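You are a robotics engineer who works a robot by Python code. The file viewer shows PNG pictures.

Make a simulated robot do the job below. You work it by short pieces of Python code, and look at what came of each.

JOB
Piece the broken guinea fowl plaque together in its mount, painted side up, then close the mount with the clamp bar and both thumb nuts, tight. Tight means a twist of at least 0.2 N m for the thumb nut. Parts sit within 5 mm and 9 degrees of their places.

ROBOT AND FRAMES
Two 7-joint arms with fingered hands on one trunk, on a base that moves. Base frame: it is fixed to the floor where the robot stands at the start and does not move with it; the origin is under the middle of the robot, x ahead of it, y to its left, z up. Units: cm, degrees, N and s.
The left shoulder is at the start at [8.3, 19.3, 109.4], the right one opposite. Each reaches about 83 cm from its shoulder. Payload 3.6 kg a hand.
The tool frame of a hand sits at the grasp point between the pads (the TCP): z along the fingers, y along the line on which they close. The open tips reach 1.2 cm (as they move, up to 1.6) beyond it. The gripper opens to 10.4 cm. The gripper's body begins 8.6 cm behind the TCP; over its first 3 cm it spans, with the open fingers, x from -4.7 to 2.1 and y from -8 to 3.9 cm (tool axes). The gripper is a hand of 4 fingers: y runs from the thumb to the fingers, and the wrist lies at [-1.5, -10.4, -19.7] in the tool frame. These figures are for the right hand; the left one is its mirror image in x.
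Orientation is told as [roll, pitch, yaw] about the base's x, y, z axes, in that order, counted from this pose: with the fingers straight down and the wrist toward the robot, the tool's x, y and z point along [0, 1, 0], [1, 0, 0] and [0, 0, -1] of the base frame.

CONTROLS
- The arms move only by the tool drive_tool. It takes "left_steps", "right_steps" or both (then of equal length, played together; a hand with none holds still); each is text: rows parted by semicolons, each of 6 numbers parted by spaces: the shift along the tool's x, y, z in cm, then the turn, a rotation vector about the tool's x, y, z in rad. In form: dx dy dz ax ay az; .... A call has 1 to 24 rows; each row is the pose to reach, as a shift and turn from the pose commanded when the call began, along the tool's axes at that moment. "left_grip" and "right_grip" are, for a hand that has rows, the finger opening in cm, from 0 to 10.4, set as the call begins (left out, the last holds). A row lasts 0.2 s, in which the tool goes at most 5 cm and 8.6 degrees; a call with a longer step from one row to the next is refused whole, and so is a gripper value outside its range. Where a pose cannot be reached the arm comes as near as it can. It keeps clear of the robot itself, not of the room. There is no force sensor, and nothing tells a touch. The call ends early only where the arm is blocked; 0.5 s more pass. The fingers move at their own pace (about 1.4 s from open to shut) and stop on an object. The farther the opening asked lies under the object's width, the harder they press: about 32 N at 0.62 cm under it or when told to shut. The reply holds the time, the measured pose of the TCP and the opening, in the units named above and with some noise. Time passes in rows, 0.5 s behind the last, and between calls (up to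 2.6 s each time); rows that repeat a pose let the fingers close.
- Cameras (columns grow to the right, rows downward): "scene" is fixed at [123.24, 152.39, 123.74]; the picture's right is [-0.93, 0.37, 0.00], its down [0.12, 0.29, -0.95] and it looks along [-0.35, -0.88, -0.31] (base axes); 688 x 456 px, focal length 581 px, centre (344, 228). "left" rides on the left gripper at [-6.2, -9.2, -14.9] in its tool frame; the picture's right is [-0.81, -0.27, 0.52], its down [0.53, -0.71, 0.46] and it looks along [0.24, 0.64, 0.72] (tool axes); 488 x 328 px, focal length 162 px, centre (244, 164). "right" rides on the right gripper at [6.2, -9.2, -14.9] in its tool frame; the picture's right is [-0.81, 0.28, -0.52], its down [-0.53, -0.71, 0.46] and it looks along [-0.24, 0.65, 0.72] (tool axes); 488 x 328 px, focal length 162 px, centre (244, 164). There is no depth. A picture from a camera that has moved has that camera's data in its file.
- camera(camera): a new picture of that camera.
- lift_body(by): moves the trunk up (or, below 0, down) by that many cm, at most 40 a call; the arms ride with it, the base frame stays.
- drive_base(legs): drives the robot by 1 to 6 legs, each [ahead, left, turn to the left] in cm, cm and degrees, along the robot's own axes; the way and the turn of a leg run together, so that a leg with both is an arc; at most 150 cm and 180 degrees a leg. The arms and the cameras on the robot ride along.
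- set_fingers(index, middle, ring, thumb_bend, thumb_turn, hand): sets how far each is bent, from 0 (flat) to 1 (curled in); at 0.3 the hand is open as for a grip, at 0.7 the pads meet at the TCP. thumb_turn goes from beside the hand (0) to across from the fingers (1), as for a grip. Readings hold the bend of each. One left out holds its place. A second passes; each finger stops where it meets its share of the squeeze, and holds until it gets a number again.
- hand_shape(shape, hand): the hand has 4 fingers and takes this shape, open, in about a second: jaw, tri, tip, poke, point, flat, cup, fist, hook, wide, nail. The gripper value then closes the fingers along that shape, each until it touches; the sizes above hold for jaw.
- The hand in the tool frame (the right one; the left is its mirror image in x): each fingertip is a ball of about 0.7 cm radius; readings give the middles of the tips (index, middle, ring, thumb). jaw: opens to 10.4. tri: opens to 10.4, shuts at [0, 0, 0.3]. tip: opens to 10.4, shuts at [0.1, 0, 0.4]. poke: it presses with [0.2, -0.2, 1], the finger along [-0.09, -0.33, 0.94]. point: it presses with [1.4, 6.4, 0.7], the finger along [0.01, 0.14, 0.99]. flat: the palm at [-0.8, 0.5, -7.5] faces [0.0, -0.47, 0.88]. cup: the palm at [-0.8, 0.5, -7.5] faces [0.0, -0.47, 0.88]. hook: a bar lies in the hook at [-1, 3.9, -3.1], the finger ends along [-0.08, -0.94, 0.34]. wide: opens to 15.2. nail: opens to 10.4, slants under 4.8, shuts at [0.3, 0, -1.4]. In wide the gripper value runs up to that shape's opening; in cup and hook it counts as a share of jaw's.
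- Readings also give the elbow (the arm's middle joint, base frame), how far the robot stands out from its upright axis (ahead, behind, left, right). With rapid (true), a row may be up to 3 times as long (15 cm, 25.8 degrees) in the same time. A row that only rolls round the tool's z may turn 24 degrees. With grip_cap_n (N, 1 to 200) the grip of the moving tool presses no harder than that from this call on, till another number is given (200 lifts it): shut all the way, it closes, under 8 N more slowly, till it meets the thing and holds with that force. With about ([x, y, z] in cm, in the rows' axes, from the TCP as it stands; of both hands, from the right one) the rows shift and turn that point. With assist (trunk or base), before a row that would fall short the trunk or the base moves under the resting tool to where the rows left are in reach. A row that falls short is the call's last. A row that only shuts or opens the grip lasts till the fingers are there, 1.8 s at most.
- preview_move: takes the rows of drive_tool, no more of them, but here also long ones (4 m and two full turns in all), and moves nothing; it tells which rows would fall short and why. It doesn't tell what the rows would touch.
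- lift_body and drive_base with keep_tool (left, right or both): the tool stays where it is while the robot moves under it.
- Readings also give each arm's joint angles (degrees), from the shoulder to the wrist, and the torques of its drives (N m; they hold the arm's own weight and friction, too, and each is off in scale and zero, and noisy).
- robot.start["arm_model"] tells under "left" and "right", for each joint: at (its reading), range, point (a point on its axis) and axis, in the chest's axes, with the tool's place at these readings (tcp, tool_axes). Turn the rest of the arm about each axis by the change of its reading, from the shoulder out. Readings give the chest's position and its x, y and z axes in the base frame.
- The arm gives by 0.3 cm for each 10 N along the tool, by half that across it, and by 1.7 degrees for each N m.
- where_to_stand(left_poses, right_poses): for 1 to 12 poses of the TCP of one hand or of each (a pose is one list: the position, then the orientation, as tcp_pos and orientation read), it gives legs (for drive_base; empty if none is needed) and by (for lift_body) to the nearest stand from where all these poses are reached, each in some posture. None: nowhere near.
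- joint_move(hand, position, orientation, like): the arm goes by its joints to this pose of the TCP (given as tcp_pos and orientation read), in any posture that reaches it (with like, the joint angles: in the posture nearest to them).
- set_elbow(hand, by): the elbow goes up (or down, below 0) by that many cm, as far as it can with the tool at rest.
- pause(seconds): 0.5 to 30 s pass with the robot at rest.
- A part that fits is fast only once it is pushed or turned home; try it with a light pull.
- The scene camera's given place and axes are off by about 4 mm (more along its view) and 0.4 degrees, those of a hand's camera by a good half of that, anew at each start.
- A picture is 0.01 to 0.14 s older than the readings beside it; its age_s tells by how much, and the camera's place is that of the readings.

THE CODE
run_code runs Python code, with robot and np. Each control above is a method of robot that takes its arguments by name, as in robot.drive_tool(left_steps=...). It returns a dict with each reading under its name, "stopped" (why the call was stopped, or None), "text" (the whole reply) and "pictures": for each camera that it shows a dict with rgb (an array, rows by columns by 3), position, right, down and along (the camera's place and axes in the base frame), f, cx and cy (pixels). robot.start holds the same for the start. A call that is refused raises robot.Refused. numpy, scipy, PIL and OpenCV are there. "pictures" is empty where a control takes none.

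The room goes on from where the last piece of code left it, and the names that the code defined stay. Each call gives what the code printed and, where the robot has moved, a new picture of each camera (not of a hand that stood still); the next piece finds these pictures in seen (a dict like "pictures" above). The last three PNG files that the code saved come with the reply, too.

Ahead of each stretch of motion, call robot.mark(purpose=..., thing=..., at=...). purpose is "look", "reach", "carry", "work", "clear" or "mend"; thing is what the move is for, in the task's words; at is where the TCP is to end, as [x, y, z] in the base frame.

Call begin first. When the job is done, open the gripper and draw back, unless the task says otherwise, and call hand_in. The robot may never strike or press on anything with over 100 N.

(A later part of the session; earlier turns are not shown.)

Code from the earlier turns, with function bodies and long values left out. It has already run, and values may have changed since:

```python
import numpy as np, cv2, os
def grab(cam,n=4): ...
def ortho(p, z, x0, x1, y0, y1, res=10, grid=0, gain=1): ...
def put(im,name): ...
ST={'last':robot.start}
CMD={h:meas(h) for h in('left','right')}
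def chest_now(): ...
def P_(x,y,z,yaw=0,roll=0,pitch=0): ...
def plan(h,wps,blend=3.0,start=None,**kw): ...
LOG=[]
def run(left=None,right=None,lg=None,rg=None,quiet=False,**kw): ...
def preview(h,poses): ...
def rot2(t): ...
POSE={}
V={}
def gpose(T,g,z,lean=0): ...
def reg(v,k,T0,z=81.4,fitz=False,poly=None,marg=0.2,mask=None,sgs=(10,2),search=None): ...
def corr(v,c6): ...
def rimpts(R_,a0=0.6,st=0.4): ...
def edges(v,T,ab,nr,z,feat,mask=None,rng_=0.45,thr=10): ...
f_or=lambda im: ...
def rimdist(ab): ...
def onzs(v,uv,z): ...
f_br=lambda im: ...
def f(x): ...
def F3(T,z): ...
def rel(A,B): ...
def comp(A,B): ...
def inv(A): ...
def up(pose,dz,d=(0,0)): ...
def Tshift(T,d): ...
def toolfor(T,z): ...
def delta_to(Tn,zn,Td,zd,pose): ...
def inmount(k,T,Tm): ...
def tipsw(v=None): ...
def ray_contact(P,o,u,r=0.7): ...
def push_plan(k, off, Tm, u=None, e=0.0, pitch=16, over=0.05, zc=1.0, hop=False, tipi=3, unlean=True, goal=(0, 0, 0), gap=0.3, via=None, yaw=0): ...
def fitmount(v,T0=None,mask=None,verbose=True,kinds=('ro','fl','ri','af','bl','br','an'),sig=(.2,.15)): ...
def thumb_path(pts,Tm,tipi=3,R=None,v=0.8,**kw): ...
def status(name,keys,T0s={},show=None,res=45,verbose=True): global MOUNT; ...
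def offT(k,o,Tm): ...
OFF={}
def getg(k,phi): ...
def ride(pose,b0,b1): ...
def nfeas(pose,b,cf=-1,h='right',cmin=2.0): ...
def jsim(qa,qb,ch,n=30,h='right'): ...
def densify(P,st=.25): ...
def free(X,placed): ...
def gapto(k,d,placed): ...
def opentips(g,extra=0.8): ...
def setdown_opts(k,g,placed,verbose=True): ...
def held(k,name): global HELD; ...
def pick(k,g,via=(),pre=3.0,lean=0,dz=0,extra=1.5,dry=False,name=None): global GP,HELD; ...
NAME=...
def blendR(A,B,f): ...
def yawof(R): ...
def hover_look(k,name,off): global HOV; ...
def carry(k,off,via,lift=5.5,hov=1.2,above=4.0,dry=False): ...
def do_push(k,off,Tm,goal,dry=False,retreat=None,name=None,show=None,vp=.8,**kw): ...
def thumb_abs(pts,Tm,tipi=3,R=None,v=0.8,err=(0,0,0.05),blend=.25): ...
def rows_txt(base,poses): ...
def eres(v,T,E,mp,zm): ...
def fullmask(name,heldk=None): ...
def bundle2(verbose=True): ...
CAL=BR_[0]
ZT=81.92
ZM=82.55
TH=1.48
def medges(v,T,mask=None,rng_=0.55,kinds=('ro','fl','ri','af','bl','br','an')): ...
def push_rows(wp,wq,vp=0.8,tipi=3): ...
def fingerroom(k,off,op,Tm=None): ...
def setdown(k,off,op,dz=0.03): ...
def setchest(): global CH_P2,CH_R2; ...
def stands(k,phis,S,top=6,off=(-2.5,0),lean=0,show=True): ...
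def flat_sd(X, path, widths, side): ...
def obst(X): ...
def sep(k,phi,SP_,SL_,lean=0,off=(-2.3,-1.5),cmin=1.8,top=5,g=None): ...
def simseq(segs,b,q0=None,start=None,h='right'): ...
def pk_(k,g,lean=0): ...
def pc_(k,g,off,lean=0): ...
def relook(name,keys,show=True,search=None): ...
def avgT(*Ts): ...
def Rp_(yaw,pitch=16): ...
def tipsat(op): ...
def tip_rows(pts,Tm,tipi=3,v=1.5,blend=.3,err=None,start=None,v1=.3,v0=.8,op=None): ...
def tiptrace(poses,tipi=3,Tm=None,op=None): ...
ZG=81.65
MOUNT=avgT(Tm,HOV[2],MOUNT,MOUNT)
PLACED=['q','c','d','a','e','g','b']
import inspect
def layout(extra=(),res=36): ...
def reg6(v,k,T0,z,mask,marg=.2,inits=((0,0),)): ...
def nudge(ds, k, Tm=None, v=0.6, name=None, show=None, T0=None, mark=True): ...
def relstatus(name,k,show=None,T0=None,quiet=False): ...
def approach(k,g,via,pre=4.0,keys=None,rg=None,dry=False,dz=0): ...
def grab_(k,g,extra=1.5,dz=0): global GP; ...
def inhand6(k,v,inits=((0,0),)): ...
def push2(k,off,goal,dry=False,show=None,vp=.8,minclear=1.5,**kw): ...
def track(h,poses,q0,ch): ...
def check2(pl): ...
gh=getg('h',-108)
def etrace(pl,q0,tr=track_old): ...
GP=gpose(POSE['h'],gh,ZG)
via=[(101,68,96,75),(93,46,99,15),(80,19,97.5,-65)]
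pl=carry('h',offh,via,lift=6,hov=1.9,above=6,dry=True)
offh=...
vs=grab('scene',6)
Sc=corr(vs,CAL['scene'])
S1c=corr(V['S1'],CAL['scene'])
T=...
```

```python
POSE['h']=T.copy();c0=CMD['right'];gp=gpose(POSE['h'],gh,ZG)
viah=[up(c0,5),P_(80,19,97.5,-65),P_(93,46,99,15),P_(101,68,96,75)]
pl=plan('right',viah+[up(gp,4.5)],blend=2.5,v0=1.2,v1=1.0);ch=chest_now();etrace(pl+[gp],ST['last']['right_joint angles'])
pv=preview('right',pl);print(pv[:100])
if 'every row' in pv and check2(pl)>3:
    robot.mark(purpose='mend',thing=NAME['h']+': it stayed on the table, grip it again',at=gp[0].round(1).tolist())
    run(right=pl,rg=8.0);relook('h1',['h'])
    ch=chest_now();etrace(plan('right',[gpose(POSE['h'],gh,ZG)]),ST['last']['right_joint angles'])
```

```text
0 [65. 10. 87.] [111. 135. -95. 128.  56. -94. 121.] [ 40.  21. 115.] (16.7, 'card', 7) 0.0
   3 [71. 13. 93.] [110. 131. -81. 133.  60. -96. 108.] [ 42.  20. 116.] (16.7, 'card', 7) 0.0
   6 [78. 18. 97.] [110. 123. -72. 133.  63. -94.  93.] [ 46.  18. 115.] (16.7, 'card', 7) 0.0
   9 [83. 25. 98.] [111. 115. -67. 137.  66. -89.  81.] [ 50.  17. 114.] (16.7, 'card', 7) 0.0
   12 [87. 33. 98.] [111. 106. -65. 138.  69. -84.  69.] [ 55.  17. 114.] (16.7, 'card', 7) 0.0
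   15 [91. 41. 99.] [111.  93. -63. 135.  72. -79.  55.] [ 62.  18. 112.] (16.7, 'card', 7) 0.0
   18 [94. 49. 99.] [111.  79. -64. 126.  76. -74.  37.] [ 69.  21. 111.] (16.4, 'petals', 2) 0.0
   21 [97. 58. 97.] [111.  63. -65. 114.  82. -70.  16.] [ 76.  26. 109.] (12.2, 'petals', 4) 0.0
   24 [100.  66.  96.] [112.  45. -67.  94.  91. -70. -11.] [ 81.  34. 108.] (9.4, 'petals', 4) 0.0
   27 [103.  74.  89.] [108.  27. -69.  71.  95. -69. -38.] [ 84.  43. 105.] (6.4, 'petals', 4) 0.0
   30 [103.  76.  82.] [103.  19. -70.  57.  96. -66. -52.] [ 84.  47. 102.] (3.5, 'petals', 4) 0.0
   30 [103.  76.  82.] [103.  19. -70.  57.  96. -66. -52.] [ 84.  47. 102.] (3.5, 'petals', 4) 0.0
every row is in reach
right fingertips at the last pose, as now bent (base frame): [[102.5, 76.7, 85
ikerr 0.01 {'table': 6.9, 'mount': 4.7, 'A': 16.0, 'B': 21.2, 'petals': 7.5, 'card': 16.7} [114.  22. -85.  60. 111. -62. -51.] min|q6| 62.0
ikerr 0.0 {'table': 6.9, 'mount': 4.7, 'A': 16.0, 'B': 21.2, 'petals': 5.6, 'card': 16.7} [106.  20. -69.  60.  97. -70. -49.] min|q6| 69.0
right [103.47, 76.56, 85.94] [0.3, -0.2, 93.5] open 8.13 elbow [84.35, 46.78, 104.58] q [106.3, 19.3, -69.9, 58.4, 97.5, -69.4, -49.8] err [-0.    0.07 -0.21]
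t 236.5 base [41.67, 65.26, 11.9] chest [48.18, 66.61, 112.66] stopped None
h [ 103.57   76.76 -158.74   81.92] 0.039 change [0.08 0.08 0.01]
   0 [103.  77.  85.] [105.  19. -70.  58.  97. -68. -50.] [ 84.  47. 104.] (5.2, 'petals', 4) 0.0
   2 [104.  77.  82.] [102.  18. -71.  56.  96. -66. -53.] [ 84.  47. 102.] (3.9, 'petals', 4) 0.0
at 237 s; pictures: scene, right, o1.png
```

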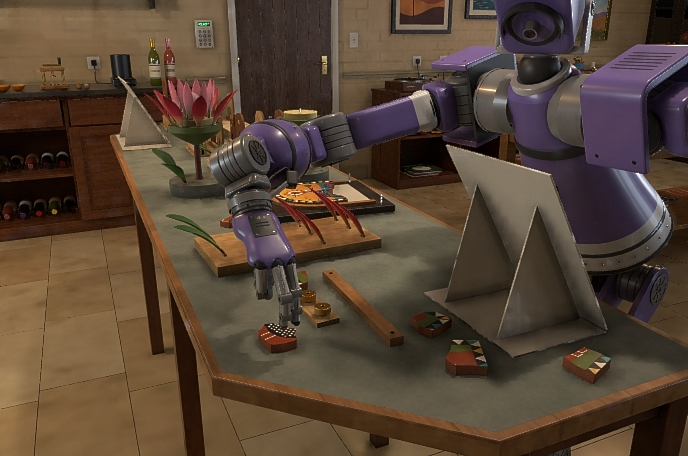

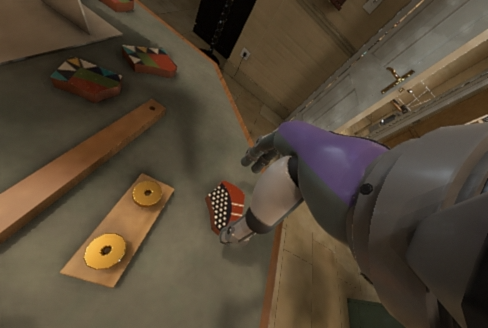

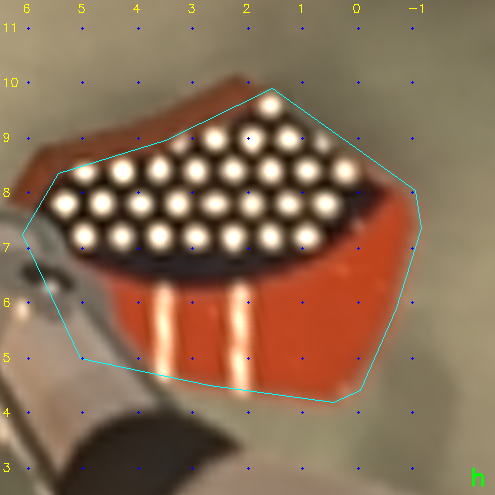

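```python
def grab2(k,g,extra=1.5,dz=-.05,purpose='reach',cap=14):
    global GP
    GP=gpose(POSE[k],g,ZG+dz);_,op=opentips(g,extra);cur=ST['last']['right_opening']
    pl=plan('right',[up(GP,1.8),GP],blend=.8,v=2.0,v0=.8,v1=.5,acc=1.0);assert 'every row' in preview('right',pl)
    robot.mark(purpose=purpose,thing=NAME[k],at=GP[0].round(1).tolist())
    run(right=pl,rg=None if -0.2<cur-op<0.8 else round(min(max(op,cur+.4) if op>cur else op,10.4),2),quiet=True)
    run(right=[GP]*8,rg=0,grip_cap_n=cap,quiet=True);print('opening',ST['last']['right_opening'],'width',round(g['w'],2),ST['last']['right_fingertips'],ST['last']['right_bend'])
    return held(k,k+'g')
T=grab2('h',gh,purpose='mend')
```

```text
opening 6.11 width 6.56 [[0.9, 3.67, 0.38], [-0.85, 3.73, 0.37], [-2.53, -0.53, -6.35], [0.02, -3.91, 0.28]] [0.47, 0.47, 1.0, 0.46, 0.99]
in hand [ 103.58   76.83 -157.94   81.92] 0.061 moved [0.01 0.07] 0.8 opening 6.11 tips z [0.84 0.76 0.76]
right [103.56, 76.58, 81.57] [0.2, -0.1, 93.5] open 6.11 elbow [83.59, 47.58, 102.51] q [102.2, 17.8, -69.8, 55.1, 96.0, -66.5, -53.6] err [ 0.01  0.01 -0.03]
t 240.2 base [41.67, 65.26, 11.9] chest [48.18, 66.61, 112.66] stopped None
at 240 s; pictures: scene, right, t.png
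```

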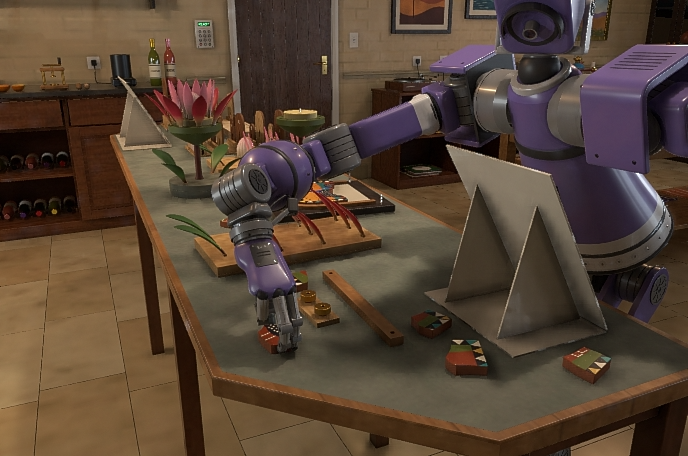

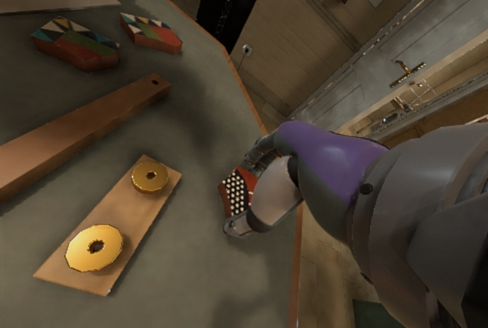

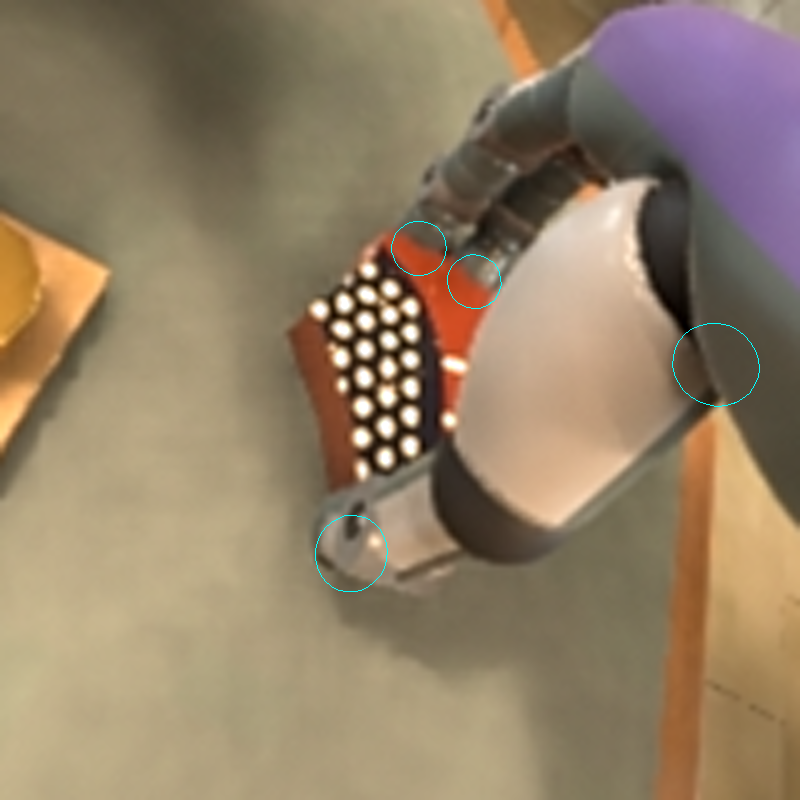

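```python
def carry2(k,off,via,lift=6,hov=1.9,above=5,n1=3,purpose='carry'):
    pl=carry(k,off,via,lift=lift,hov=hov,above=above,dry=True);assert check2(pl)>2 and 'every row' in preview('right',pl)
    op0=ST['last']['right_opening'];sd=toolfor(offT(k,off,MOUNT),ZM+TH)
    robot.mark(purpose=purpose,thing=NAME[k],at=sd[0].round(1).tolist())
    if n1:
        run(right=pl[:n1],quiet=True);op=ST['last']['right_opening'];print('after lift',op,ST['last']['right_tcp_pos'])
        if op<op0-.45: print('SLIP?');return None
    run(right=pl[n1:]);return hover_look(k,k+'h',off)
r_=carry2('h',offh,[(101,68,96,75),(93,46,99,15),(80,19,97.5,-65)],above=6,n1=7)
if r_ is not None: x6,bot=inhand6('h',V['hh']);print((bot[:,2]-ZM).round(2),ST['last']['right_fingertips'])
```

```text
check right rows 31 ikerr 0.02 minclear (2.8, 'mount', 14) row 30 end (2.8, 'mount', 14) q [105. 133. -98. 128.  55. -87. 127.] elbow [ 41.  20. 117.]
every row is in reach set-down [65.26 10.27 83.68] 93 -> -112
ikerr 0.02 {'table': 4.3, 'mount': 2.8, 'A': 15.6, 'B': 21.3, 'petals': 6.0, 'card': 17.0} [105. 133. -98. 128.  55. -87. 127.] min|q6| 61.0
ikerr 0.01 {'table': 4.3, 'mount': 2.8, 'A': 15.6, 'B': 21.3, 'petals': 4.6, 'card': 17.0} [ 110.  133. -100.  128.   53.  -91.  124.] min|q6| 68.0
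after lift 6.07 [98.8, 61.48, 97.08]
right [65.16, 10.28, 85.45] [0.4, 0.0, -111.4] open 6.07 elbow [39.88, 20.32, 114.17] q [112.5, 134.0, -100.7, 128.4, 52.0, -91.3, 123.0] err [-0.1   0.01 -0.13]
t 247.4 base [41.67, 65.26, 11.9] chest [48.1, 66.65, 112.49] stopped None
mount [60.61  8.28 -3.13] {'ro': (120, 0.03), 'fl': (6, -0.03), 'af': (13, 0.02), 'an': (16, 0.03), 'br': (58, 0.05)}
hover: pred [-2.56 -0.26  0.3 ] seen [-2.75 -0.14  1.29] 0.073 height 1.77 opening 6.07 want (-2.5, -0.35, 0)
    q [ 0.15  0.08 -0.08] 0.04 was (0.1, 0.03, 0)
    c [0.16 0.01 0.08] 0.02 was (0.08, -0.02, 0.1)
    d [ 0.08  0.19 -0.05] 0.05 was (0.02, 0.1, 0.3)
    a [0.03 0.2  2.16] 0.04 was (0, 0.15, 2.2)
    e [0.07 0.13 0.85] 0.1 was (0.08, 0, 1.7)
    g [ 0.17 -0.07 -0.26] 0.01 was (0.12, -0.1, 0)
    b [ 0.18  0.03 -0.35] 0.02 was (0.12, 0.05, -0.8)
    o [0.06 0.15 3.  ] 0.12 was (0.1, 0.02, 2.7)
    m [-0.1   0.16  1.29] 0.04 was (-0.03, 0.08, 1.3)
    i [0.18 0.04 2.3 ] 0.1 was (0.18, -0.07, 2.2)
    n [ 0.28  0.05 -0.58] 0.03 was (0.12, 0, 0)
pred [65.04 10.06] -2.8 85.8
0.069 [64.8  10.14 -1.19 85.66 -0.72 -1.72]
[1.64 1.68 1.73 1.71 1.69 1.64 1.59 1.58 1.56 1.54 1.6 ] [[0.9, 3.67, 0.38], [-0.85, 3.73, 0.37], [-2.58, -0.31, -6.52], [0.02, -3.91, 0.28]]
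at 247 s; pictures: scene, right, t.png
```

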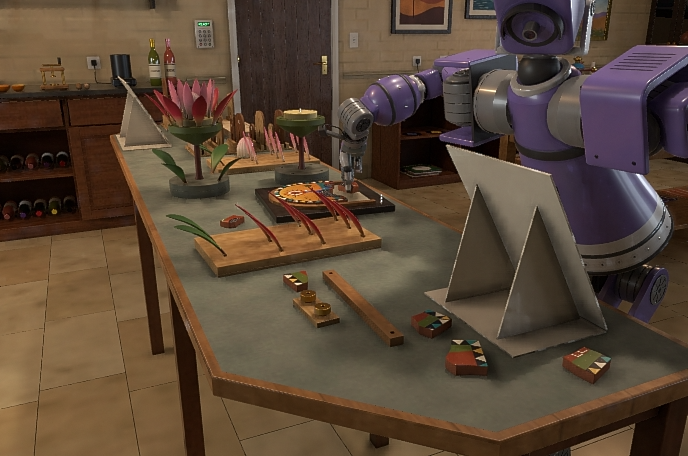

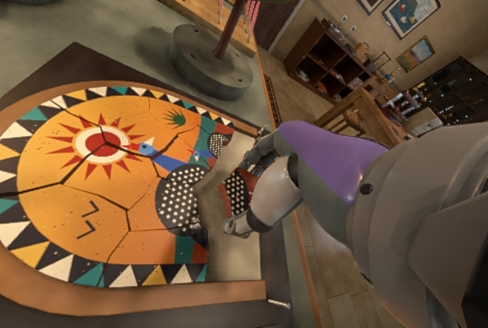

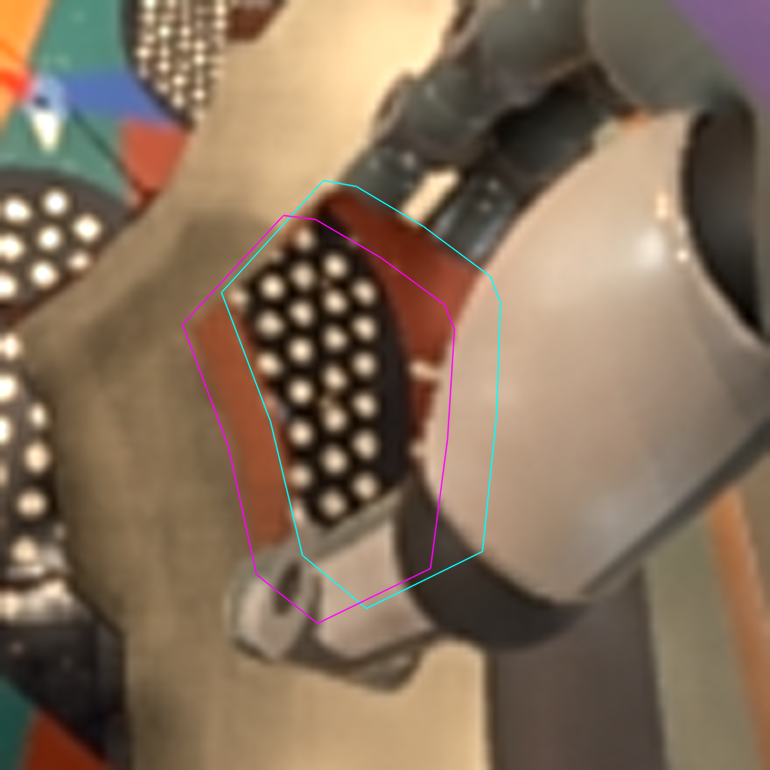

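```python
offh=(-2.35,.12,0);fingerroom('h',offh,7.0)
Tm,oh=setdown('h',offh,7.0,dz=0.05)
pl=push2('h',oh,(0.02,.05,0),dry=True,hop=True,yaw=20,pitch=12,over=.18)
```

```text
finger room [0.57 2.37 4.12] [[6.0, 6.7], [4.1, -1.7], [2.5, -1.1]] shard gap 1.47
right [65.73, 10.55, 83.75] [0.2, 0.1, -112.7] open 6.13 elbow [41.22, 19.87, 113.69] q [112.9, 131.4, -103.8, 127.3, 51.0, -91.0, 126.7] err [ 0.05  0.05 -0.11]
t 248.5 base [41.67, 65.26, 11.9] chest [48.1, 66.66, 112.49] stopped None
tips [[0.91, 4.08, 0.52], [-0.82, 4.23, 0.39], [-2.47, -0.58, -6.0], [0.12, -4.29, 0.34]]
mount [60.58  8.22 -2.72] {'ro': (117, 0.12), 'fl': (6, -0.03), 'af': (13, 0.01), 'an': (18, 0.04)}
h [-2.25  0.23 -1.69] 0.062
tips [[6.62, 6.57, 0.87], [4.51, -1.57, 0.68], [2.83, -1.12, 0.8]]
push h ball [1.51 2.77] -> [3.96 2.48] contact angle -5 thumb now [6.48 6.43] err [ 0.01  0.02 -0.03]
check right rows 13 ikerr 0.02 minclear (0.8, 'mount', 14) row 6 end (0.8, 'mount', 14) q [  97.  135. -105.  130.   31.  -74.  124.] elbow [ 41.  21. 119.]
every row is in reach
{'table': 4.4, 'mount': 0.8, 'A': 12.8, 'B': 23.7, 'petals': 12.9, 'card': 16.9}
[[6.5, 6.4, 2.9], [4.4, -1.7, 2.7], [2.7, -1.3, 2.8]]
[[5.0, 5.4, 2.9], [3.7, -2.9, 3.2], [2.0, -2.6, 3.3]]
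[[3.4, 4.3, 2.9], [3.0, -4.1, 3.7], [1.2, -4.0, 3.9]]
[[2.1, 3.4, 2.9], [2.4, -4.9, 4.1], [0.6, -4.9, 4.3]]
[[1.2, 2.8, 2.9], [2.0, -5.4, 4.4], [0.2, -5.6, 4.6]]
[[1.2, 2.8, 1.7], [2.0, -5.4, 3.2], [0.2, -5.6, 3.4]]
[[1.2, 2.8, 0.9], [2.0, -5.4, 2.4], [0.2, -5.6, 2.6]]
[[1.8, 2.7, 0.9], [2.6, -5.5, 2.4], [0.9, -5.6, 2.6]]
[[2.6, 2.6, 0.9], [3.4, -5.6, 2.4], [1.6, -5.7, 2.6]]
[[3.2, 2.5, 0.9], [4.0, -5.7, 2.4], [2.3, -5.8, 2.6]]
[[3.6, 2.5, 0.9], [4.4, -5.7, 2.4], [2.7, -5.9, 2.6]]
[[3.9, 2.5, 0.9], [4.8, -5.8, 2.4], [3.0, -5.9, 2.6]]
[[3.9, 2.5, 0.9], [4.8, -5.8, 2.4], [3.0, -5.9, 2.6]]
at 250 s; pictures: scene, right
```

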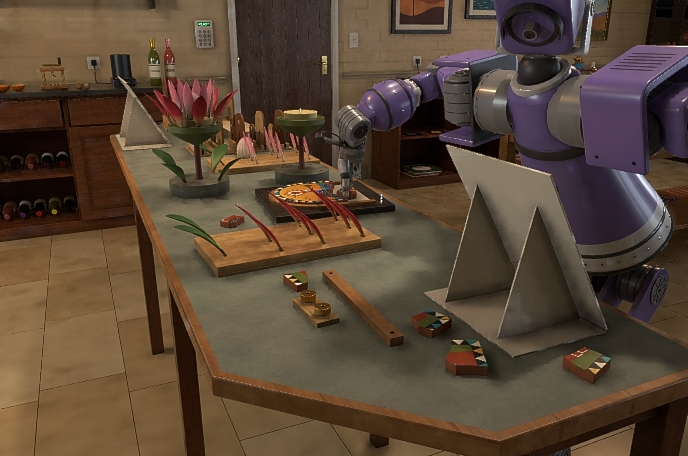

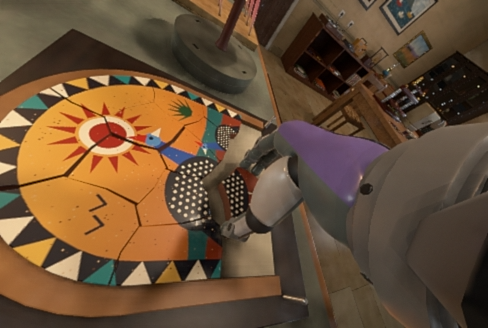

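```python
Tr,o=push2('h',oh,(0.0,.05,0),hop=True,yaw=20,pitch=12,over=.1,vp=.7)
```

```text
push h ball [1.52 2.77] -> [3.86 2.49] contact angle -5 thumb now [6.48 6.43] err [ 0.01  0.02 -0.03]
check right rows 13 ikerr 0.02 minclear (0.8, 'mount', 14) row 6 end (0.8, 'mount', 14) q [  97.  135. -105.  130.   31.  -73.  125.] elbow [ 41.  21. 119.]
every row is in reach
{'table': 4.4, 'mount': 0.8, 'A': 12.8, 'B': 23.8, 'petals': 12.9, 'card': 16.9}
right [64.25, 6.52, 84.58] [0.0, -11.9, -92.9] open 7.1 elbow [39.45, 20.92, 117.99] q [101.3, 136.4, -107.2, 130.4, 30.3, -75.0, 121.6] err [-0.04  0.02 -0.08]
t 252.5 base [41.67, 65.26, 11.9] chest [48.09, 66.65, 112.53] stopped None
mount [60.57  8.43 -3.45] {'ro': (68, -0.02), 'af': (13, -0.0), 'an': (18, -0.02)}
frame from neighbours [60.56  8.42 -3.18]
  q rel [0.06 0.   0.08] rim [0.05 0.09 0.35] 0.07 was [0.1  0.03 0.  ]
  c rel [ 0.07 -0.02  0.13] rim [0.09 0.05 0.41] 0.03 was [ 0.08 -0.02  0.1 ]
  d rel [0.03 0.07 0.77] rim [-0.02  0.14  1.04] 0.25 was [0.02 0.1  0.3 ]
  a rel [-0.03  0.12  2.27] rim [-0.05  0.18  2.55] 0.04 was [0.   0.15 2.2 ]
  e rel [ 0.1  -0.01  0.99] rim [0.05 0.02 1.26] 0.09 was [0.08 0.   1.7 ]
  g rel [ 0.13 -0.14 -0.11] rim [ 0.13 -0.08  0.16] 0.02 was [ 0.12 -0.1   0.  ]
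  b rel [ 0.14  0.03 -0.71] rim [ 0.17  0.08 -0.44] 0.04 was [ 0.12  0.05 -0.8 ]
  o rel [0.07 0.04 2.61] rim [0.03 0.08 2.89] 0.1 was [0.1  0.02 2.7 ]
  m rel [-0.08  0.08  1.27] rim [-0.09  0.11  1.54] 0.04 was [-0.03  0.08  1.3 ]
  i rel [ 0.18 -0.02  2.32] rim [0.19 0.01 2.6 ] 0.1 was [ 0.18 -0.07  2.2 ]
  n rel [ 0.27  0.03 -0.34] rim [ 0.3   0.06 -0.07] 0.05 was [0.12 0.   0.  ]
  h rel [-0.07 -0.09  0.03] rim [-0.09 -0.07  0.3 ] 0.07 was [9 9 9]
thumb [3.74 2.46] 0.81
at 253 s; pictures: scene, right, o1.png
```

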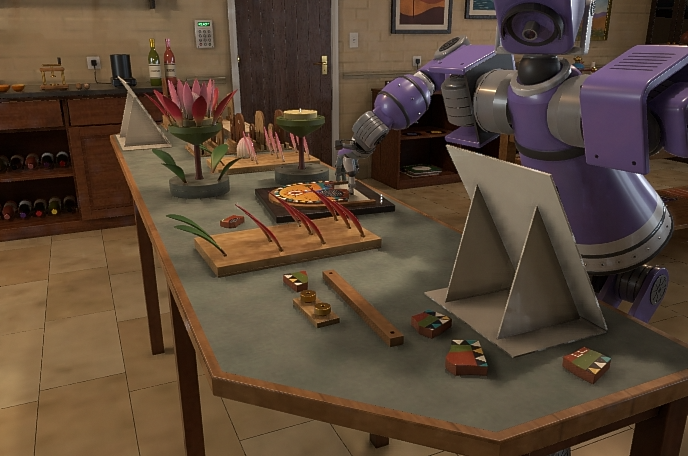

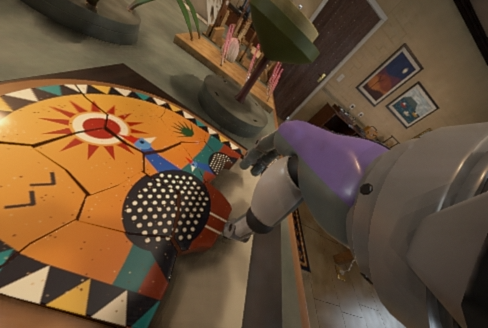

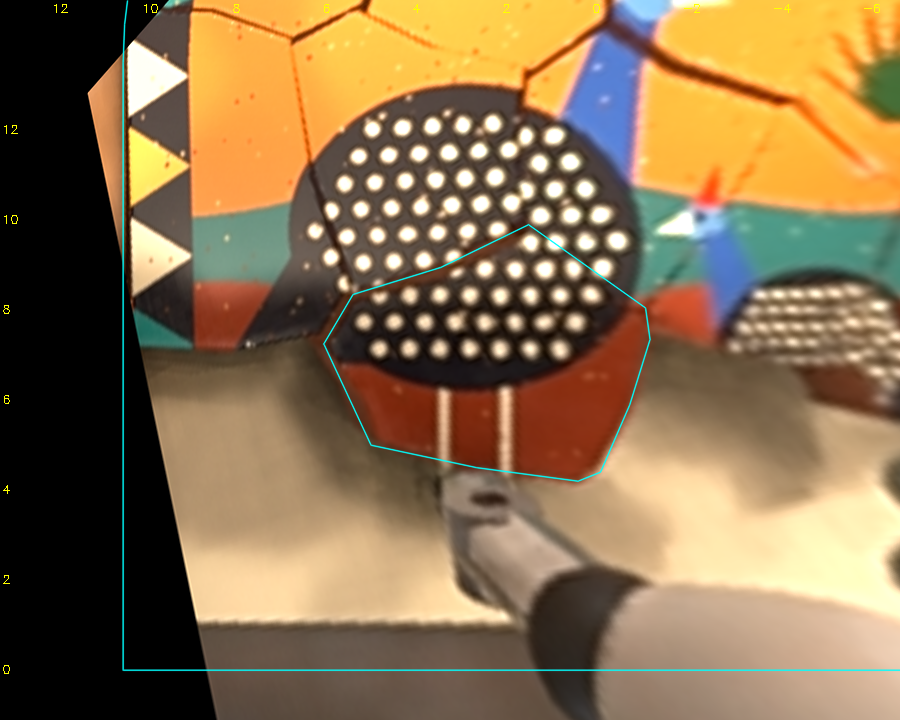

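```python
PLACED.append('h');OFF['h']=(-.03,-.07,0);OFF['n']=(.25,.02,-.4);OFF['m']=(-.06,.08,1.3);OFF['e']=(.08,0,1.3)
ex=[]
for phi,col in((-114,(255,0,0)),(-120,(255,128,0)),(168,(0,0,255))):
    g=getg('p',phi);print(phi,round(g['t'],2),g['ang'],round(g['w'],2));setdown_opts('p',g,PLACED);ex.append((g['tips'][[0,1,2,0]],col))
put(layout(ex),'o1.png')
gpp=getg('p',-114);c0=CMD['right'];gp=gpose(POSE['p'],gpp,ZG);sd=pc_('p',gpp,(-2.8,.7))
via=[up(c0,.3,(-.3,0)),up(c0,4.5,(-.4,0)),P_(80,11,91,-40),P_(93,15,90,15)]
pl=approach('p',gpp,via,pre=4.5,dry=True);check2(pl);ch=chest_now()
pl2=plan('right',[gp,up(gp,5),P_(90,13,91,0),P_(78,9,91,-60),sd[0],sd[1]],start=pl[-1]);etrace(pl+pl2,ST['last']['right_joint angles'])
```

```text
-114 0.0 [ 1. -4. -4.] 5.41
p -114 open 6.3 (dir,s,gap@1,contact angle,thumb room,centre a) [(-15.0, 3.6, 0.04, -9.0, 2.5, 1.6), (-10.0, 3.5, 0.13, -14.0, 2.7, 1.6), (-5.0, 3.5, 0.21, -19.0, 2.9, 1.6), (0.0, 3.6, 0.3, -24.0, 3.2, 1.5), (5.0, 3.6, 0.3, -29.0, 3.3, 1.5), (10.0, 3.5, 0.21, -34.0, 3.2, 1.6), (15.0, 3.5, 0.12, -39.0, 3.1, 1.7), (20.0, 3.4, 0.04, -44.0, 3.1, 1.9), (25.0, 3.3, -0.05, -27.0, 3.0, 2.1)]
-120 0.0 [7. 2. 2.] 5.42
p -120 open 6.2 (dir,s,gap@1,contact angle,thumb room,centre a) [(-15.0, 4.0, 0.04, -9.0, 2.5, 1.2), (-10.0, 4.0, 0.13, -14.0, 2.7, 1.1), (-5.0, 4.0, 0.21, -19.0, 2.9, 1.1), (0.0, 4.0, 0.3, -24.0, 3.2, 1.1), (5.0, 3.9, 0.3, -29.0, 3.3, 1.2), (10.0, 3.8, 0.21, -34.0, 3.2, 1.3), (15.0, 3.7, 0.12, -39.0, 3.1, 1.5), (20.0, 3.6, 0.04, -44.0, 3.1, 1.7), (25.0, 3.3, -0.05, -27.0, 3.0, 2.1)]
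168 0.0 [ 2. -7. -7.] 3.8
p 168 open 4.8 (dir,s,gap@1,contact angle,thumb room,centre a) [(-15.0, 3.2, 0.04, -9.0, 2.5, 2.0), (-10.0, 2.7, 0.13, -14.0, 2.7, 2.4), (-5.0, 2.7, 0.21, -19.0, 2.9, 2.4), (0.0, 2.7, 0.3, -24.0, 3.2, 2.4), (5.0, 2.8, 0.3, -29.0, 3.3, 2.3), (10.0, 2.8, 0.21, -34.0, 3.2, 2.3), (15.0, 2.9, 0.12, -39.0, 3.1, 2.3), (20.0, 3.0, 0.04, -44.0, 3.1, 2.2), (25.0, 4.5, -0.05, -27.0, 3.0, 1.0)]
check right rows 20 ikerr 0.01 minclear (2.5, 'mount', 14) row 0 end (6.4, 'mount', 14) q [109.  88. -88.  63. 128. -60. -65.] elbow [ 64.  19. 111.]
every row is in reach
[(2.5, 'mount', 14), (5.4, 'mount', 14), (5.9, 'mount', 14), (6.3, 'mount', 14), (6.7, 'mount', 14), (7.2, 'mount', 14), (7.6, 'mount', 14), (8.0, 'mount', 14), (8.1, 'mount', 14), (8.0, 'mount', 14), (7.8, 'mount', 14), (7.7, 'mount', 14), (7.6, 'mount', 14), (7.4, 'mount', 14), (7.3, 'mount', 14), (6.5, 'mount', 14), (5.9, 'mount', 14), (5.9, 'mount', 14), (6.1, 'mount', 14), (6.4, 'mount', 14)]
ikerr 0.01 {'table': 6.1, 'mount': 2.5, 'A': 13.3, 'B': 10.8, 'petals': 9.5, 'card': 17.0} [109.  88. -88.  63. 128. -60. -65.] min|q6| 44.0
ikerr 0.01 {'table': 6.1, 'mount': 2.5, 'A': 13.3, 'B': 10.8, 'petals': 9.5, 'card': 17.0} [100.  88. -78.  63. 128. -61. -64.] min|q6| 32.0
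   0 [64.  7. 86.] [ 100.  139. -103.  132.   33.  -75.  119.] [ 39.  22. 119.] (17.0, 'card', 7) 0.0
   3 [69.  8. 90.] [ 96. 140. -92. 131.  42. -64. 101.] [ 39.  22. 121.] (17.0, 'card', 7) 0.0
   6 [76. 10. 91.] [ 92. 134. -85. 124.  55. -48.  77.] [ 42.  21. 122.] (17.0, 'card', 7) 0.0
   9 [83. 12. 91.] [ 86. 127. -78. 113.  76. -35.  44.] [ 47.  19. 122.] (17.0, 'card', 7) 0.0
   12 [88. 14. 90.] [ 89. 117. -76. 101. 102. -35.  -0.] [ 51.  18. 118.] (17.0, 'card', 7) 0.0
   15 [94. 15. 89.] [ 97. 102. -77.  83. 118. -48. -37.] [ 57.  17. 114.] (17.0, 'card', 7) 0.0
   18 [98. 17. 87.] [100.  90. -78.  66. 127. -59. -61.] [ 63.  18. 111.] (15.3, 'petals', 1) 0.0
   21 [98. 17. 86.] [100.  89. -79.  64. 127. -59. -63.] [ 63.  18. 111.] (15.1, 'petals', 1) 0.0
   24 [93. 14. 89.] [ 97. 105. -78.  86. 116. -46. -31.] [ 56.  17. 114.] (17.0, 'card', 7) 0.0
   27 [88. 12. 91.] [ 88. 118. -75. 100.  99. -36.   6.] [ 50.  18. 119.] (17.0, 'card', 7) 0.0
   30 [84. 11. 91.] [ 80. 126. -75. 111.  75. -34.  50.] [ 48.  20. 123.] (17.0, 'card', 7) 0.0
   33 [79.  9. 91.] [ 82. 130. -77. 118.  63. -47.  80.] [ 46.  20. 124.] (17.0, 'card', 7) 0.0
   36 [73.  8. 90.] [ 83. 133. -81. 122.  59. -59. 101.] [ 45.  21. 124.] (17.0, 'card', 7) 0.0
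   39 [67.  7. 89.] [ 83. 135. -86. 122.  61. -68. 118.] [ 44.  21. 124.] (17.0, 'card', 7) 0.0
   42 [63.  6. 85.] [ 84. 133. -93. 119.  62. -71. 130.] [ 44.  21. 123.] (17.0, 'card', 7) 0.0
   43 [63.  6. 84.] [ 85. 131. -96. 119.  61. -69. 132.] [ 45.  20. 122.] (17.0, 'card', 7) 0.0
at 253 s; pictures: scene, o1.png
```

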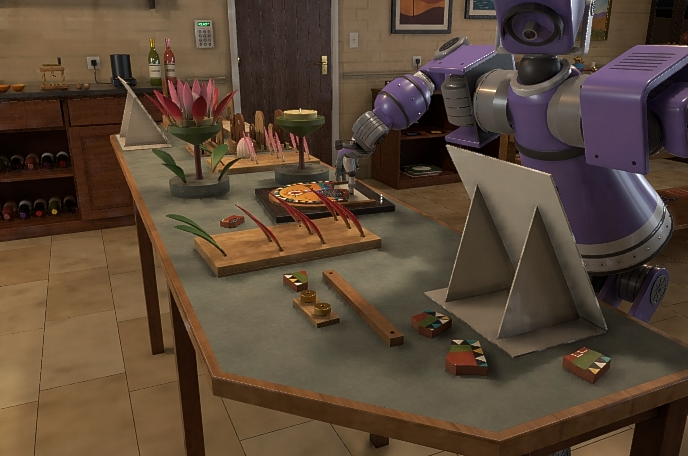

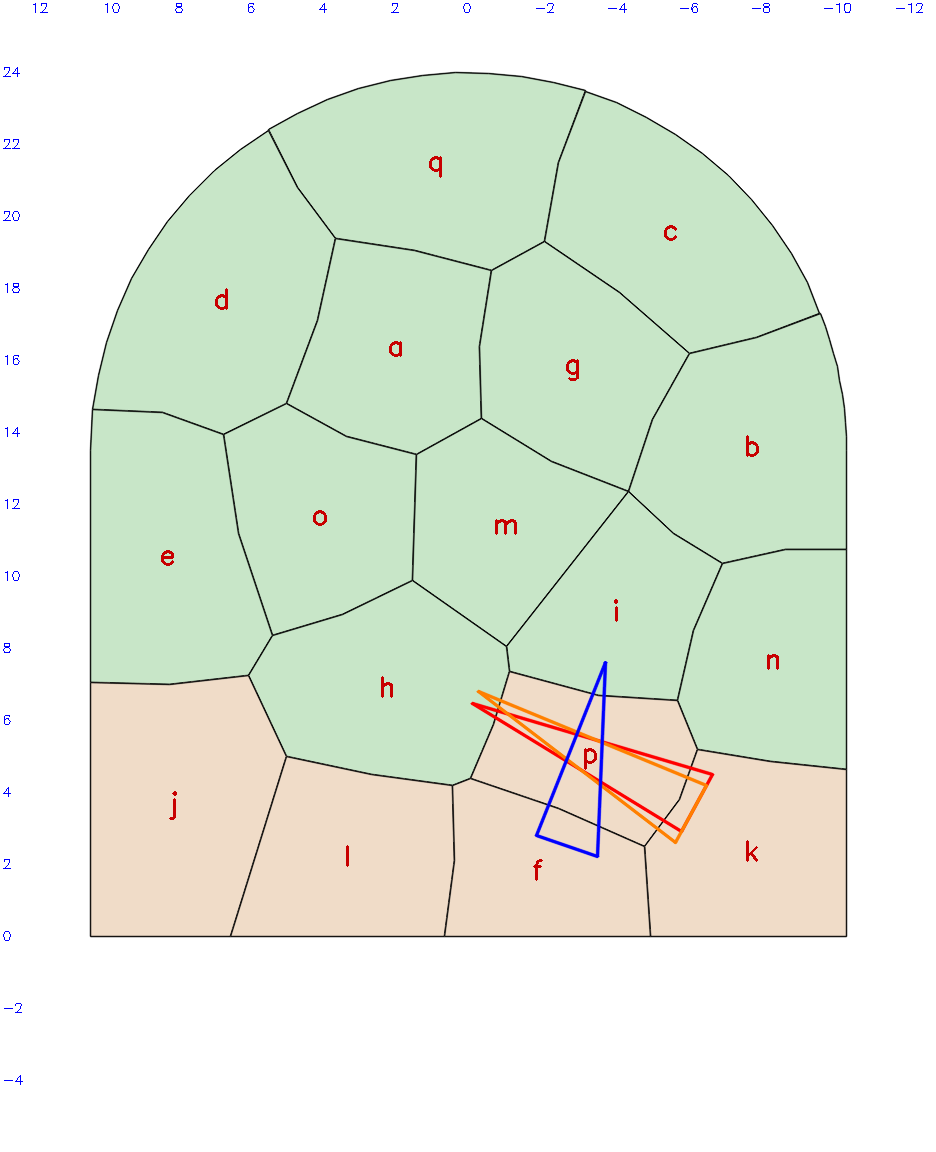

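```python
c0=CMD['right'];u_=rot2(MOUNT[2])@[1,0.25]
pre_=[up(c0,0,.17*u_),up(c0,0,.17*u_)]
pl=pre_+plan('right',[up(c0,.3,(-.3,0)),up(c0,4.5,(-.4,0)),P_(80,11,91.5,-40),P_(93,15,90.5,15),up(gp,4.5)],start=pre_[-1],blend=2.2,v0=1.0,v1=1.0,acc=1.5)
assert check2(pl)>2 and 'every row' in preview('right',pl)
robot.mark(purpose='reach',thing=NAME['p'],at=gp[0].round(1).tolist());run(right=pl);relook('p0',['p'])
T=grab2('p',gpp)
```

```text
ikerr 0.01 {'table': 4.4, 'mount': 0.8, 'A': 12.8, 'B': 10.8, 'petals': 9.5, 'card': 17.0} [109.  88. -88.  63. 128. -60. -65.] min|q6| 45.0
ikerr 0.01 {'table': 4.4, 'mount': 0.8, 'A': 12.8, 'B': 10.8, 'petals': 9.5, 'card': 17.0} [100.  88. -78.  63. 128. -61. -64.] min|q6| 33.0
right [98.08, 16.98, 85.97] [0.2, -0.3, 39.2] open 7.16 elbow [63.93, 18.89, 110.63] q [98.5, 88.0, -77.8, 62.8, 128.3, -60.2, -64.9] err [-0.11  0.13 -0.18]
t 257.3 base [41.67, 65.26, 11.9] chest [48.11, 66.64, 112.53] stopped None
p [ 98.24  16.93 152.97  81.92] 0.111 change [-0.05 -0.03 -0.25]
opening 4.79 width 5.41 [[0.82, 3.23, 0.44], [-0.92, 2.93, 0.36], [-2.55, -0.42, -6.45], [-0.04, -3.38, 0.33]] [0.51, 0.53, 1.0, 0.52, 1.0]
in hand [ 97.86  16.65 151.38  81.92] 0.16 moved [-0.37 -0.28] -1.6 opening 4.79 tips z [0.73 0.66 0.73]
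right [97.98, 16.89, 81.52] [0.1, -0.3, 39.2] open 4.79 elbow [65.28, 18.88, 109.45] q [92.8, 85.7, -80.1, 60.0, 134.7, -54.9, -71.2] err [-0.16  0.06 -0.08]
t 261.2 base [41.67, 65.26, 11.9] chest [48.1, 66.64, 112.53] stopped None
at 261 s; pictures: scene, right, o1.png, t.png
```

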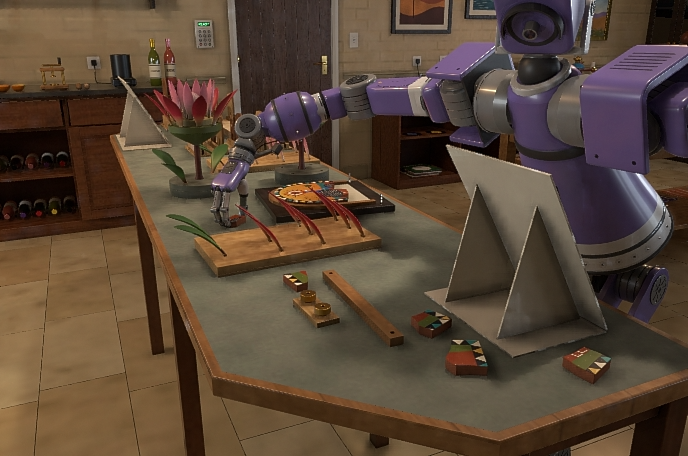

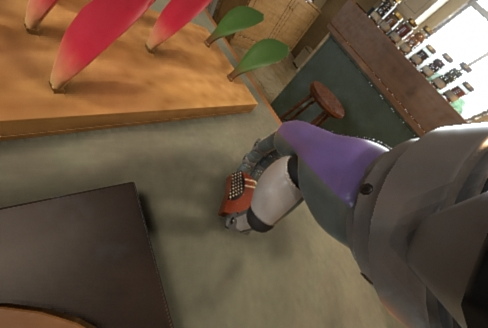

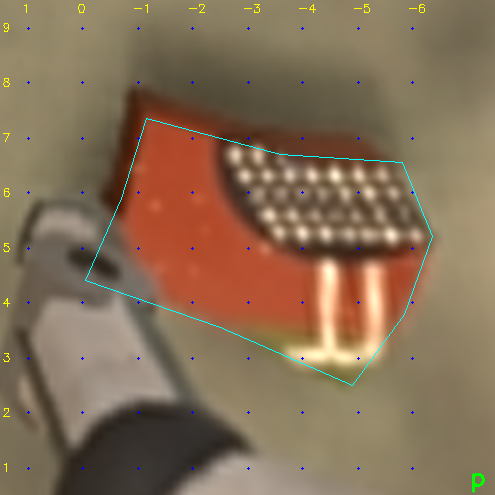

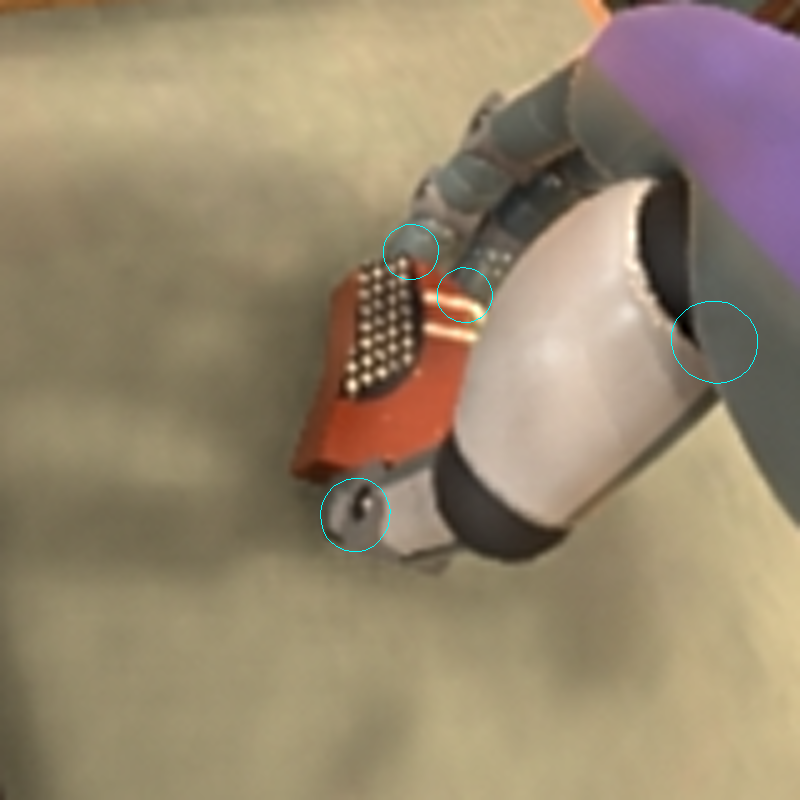

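```python
offp=(-3.45,.45,0);fingerroom('p',offp,5.8)
r_=carry2('p',offp,[(91,14,90.5,5),(78,9,91,-55)],lift=4.5,above=5,n1=0)
x6,bot=inhand6('p',V['ph']);print((bot[:,2]-ZM).round(2),ST['last']['right_fingertips'])
```

```text
finger room [0.61 2.94 3.65] [[3.0, 0.3], [1.1, -6.9], [-0.6, -6.2]] shard gap 0.9
check right rows 23 ikerr 0.01 minclear (2.7, 'mount', 14) row 22 end (2.7, 'mount', 14) q [103. 136. -99. 119.  56. -80. 121.] elbow [ 40.  21. 118.]
every row is in reach set-down [62.09  5.1  83.63] 39 -> -115
ikerr 0.01 {'table': 4.4, 'mount': 2.7, 'A': 12.0, 'B': 11.2, 'petals': 7.9, 'card': 17.0} [103. 136. -99. 119.  56. -80. 121.] min|q6| 44.0
ikerr 0.01 {'table': 4.4, 'mount': 2.7, 'A': 12.0, 'B': 11.2, 'petals': 7.9, 'card': 17.0} [ 83. 134. -94. 119.  61. -67. 129.] min|q6| 30.0
right [62.18, 5.06, 85.4] [0.1, -0.1, -115.2] open 4.73 elbow [43.22, 21.11, 122.5] q [86.4, 134.3, -95.3, 119.1, 60.6, -69.3, 127.3] err [ 0.09 -0.04 -0.13]
t 266.2 base [41.67, 65.26, 11.9] chest [48.18, 66.65, 112.54] stopped None
mount [60.65  8.34 -3.3 ] {'ro': (59, -0.02), 'fl': (6, 0.02), 'an': (17, 0.0), 'br': (58, 0.01)}
hover: pred [-3.35  0.45  0.28] seen [-3.26  0.34  1.02] 0.161 height 1.77 opening 4.73 want (-3.45, 0.45, 0)
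    c [ 0.15 -0.01  0.34] 0.04 was (0.08, -0.02, 0.1)
    a [0.   0.19 2.3 ] 0.06 was (0, 0.15, 2.2)
    e [0.05 0.07 1.37] 0.22 was (0.08, 0, 1.3)
    g [ 0.17 -0.09  0.01] 0.03 was (0.12, -0.1, 0)
    b [ 0.18  0.01 -0.4 ] 0.03 was (0.12, 0.05, -0.8)
    o [0.04 0.11 2.84] 0.15 was (0.1, 0.02, 2.7)
    m [-0.02  0.1   0.96] 0.08 was (-0.06, 0.08, 1.3)
    i [0.18 0.   2.57] 0.11 was (0.18, -0.07, 2.2)
    n [ 0.29 -0.01 -0.56] 0.02 was (0.25, 0.02, -0.4)
    h [0.07 0.01 0.87] 0.18 was (-0.03, -0.07, 0)
pred [62.18  5.33] -3.0 85.8
0.13 [62.2   5.17 -2.13 85.72  0.5  -2.92]
[1.82 1.77 1.74 1.67 1.6  1.55 1.62 1.68 1.75] [[0.89, 3.2, 0.42], [-0.92, 2.93, 0.36], [-2.52, -0.4, -6.58], [-0.04, -3.38, 0.33]]
at 266 s; pictures: scene, right, t.png
```

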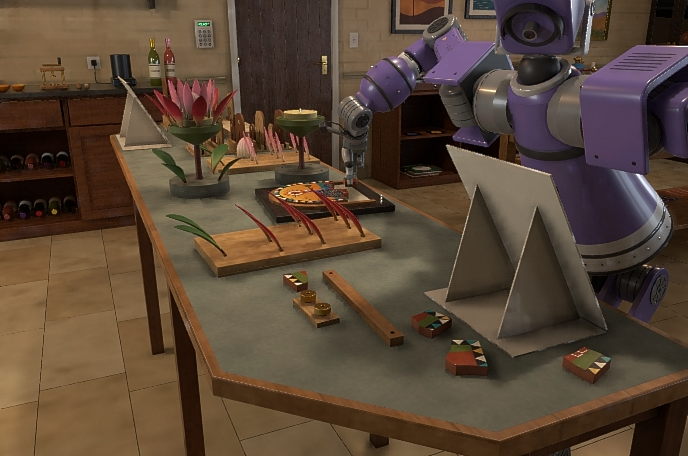

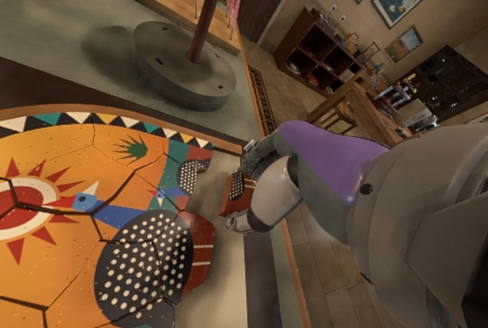

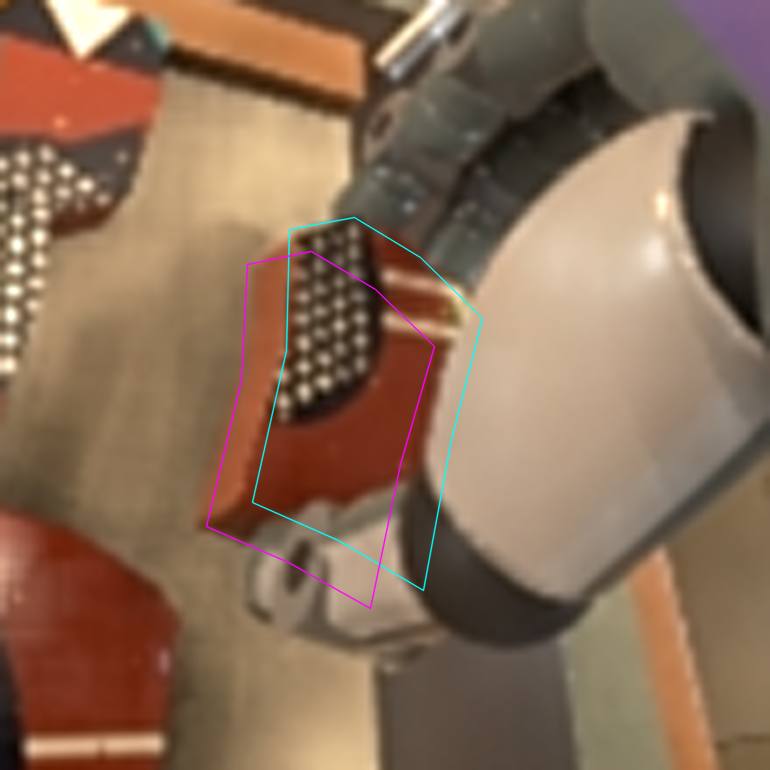

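```python
offp=(-3.3,.45,0);fingerroom('p',offp,5.8)
Tm,op_=setdown('p',offp,5.8,dz=0.0)
pl=push2('p',op_,(-1.3,.15,0),dry=True,hop=True,yaw=35,pitch=14,over=.12)
```

```text
finger room [0.46 2.94 3.63] [[3.2, 0.3], [1.2, -6.9], [-0.4, -6.2]] shard gap 0.8
right [61.91, 5.08, 83.62] [0.1, -0.1, -116.2] open 4.73 elbow [43.97, 20.37, 122.15] q [86.8, 132.2, -98.2, 118.3, 58.9, -68.4, 130.4] err [-0.14 -0.13 -0.14]
t 267.2 base [41.67, 65.26, 11.9] chest [48.18, 66.65, 112.54] stopped None
tips [[0.88, 3.55, 0.43], [-0.88, 3.6, 0.36], [-2.46, -0.69, -5.96], [0.11, -3.8, 0.25]]
mount [60.68  8.19 -3.44] {'ro': (56, -0.03), 'fl': (6, 0.0), 'an': (17, 0.0), 'br': (56, 0.02)}
p [-3.44  0.49  0.15] 0.122
tips [[2.98, 0.45, 0.82], [0.84, -6.63, 0.66], [-0.8, -6.0, 0.72]]
push p ball [-0.86 -2.48] -> [ 1.4  -2.84] contact angle -14 thumb now [3.11 0.34] err [-0.06 -0.04 -0.04]
check right rows 15 ikerr 0.02 minclear (0.6, 'mount', 14) row 8 end (0.6, 'mount', 14) q [  89.  139. -110.  123.   19.  -52.  124.] elbow [ 40.  22. 122.]
every row is in reach
{'table': 4.2, 'mount': 0.6, 'A': 9.4, 'B': 23.5, 'petals': 16.9, 'card': 17.0}
[[3.2, 0.4, 2.8], [1.0, -6.7, 2.7], [-0.7, -6.0, 2.8]]
[[2.4, -0.1, 2.8], [1.0, -7.3, 3.0], [-0.7, -6.9, 3.1]]
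[[1.6, -0.6, 2.8], [1.0, -8.0, 3.3], [-0.7, -7.7, 3.4]]
[[0.8, -1.2, 2.8], [1.0, -8.5, 3.7], [-0.7, -8.4, 3.7]]
[[-0.0, -1.7, 2.8], [1.1, -8.9, 4.0], [-0.7, -9.0, 4.1]]
[[-0.7, -2.1, 2.8], [1.1, -9.1, 4.3], [-0.7, -9.4, 4.3]]
[[-1.1, -2.4, 2.8], [1.1, -9.3, 4.4], [-0.6, -9.6, 4.5]]
[[-1.1, -2.4, 1.7], [1.1, -9.3, 3.3], [-0.6, -9.6, 3.4]]
[[-1.1, -2.4, 0.9], [1.1, -9.3, 2.5], [-0.6, -9.6, 2.6]]
[[-0.5, -2.5, 0.9], [1.7, -9.4, 2.5], [-0.0, -9.7, 2.6]]
[[0.2, -2.6, 0.9], [2.4, -9.5, 2.5], [0.7, -9.9, 2.6]]
[[0.7, -2.7, 0.9], [3.0, -9.5, 2.5], [1.2, -9.9, 2.6]]
[[1.2, -2.8, 0.9], [3.4, -9.6, 2.5], [1.7, -10.0, 2.6]]
[[1.5, -2.8, 0.9], [3.7, -9.7, 2.5], [2.0, -10.1, 2.6]]
[[1.5, -2.8, 0.9], [3.7, -9.7, 2.5], [2.0, -10.1, 2.6]]
at 268 s; pictures: scene, right
```

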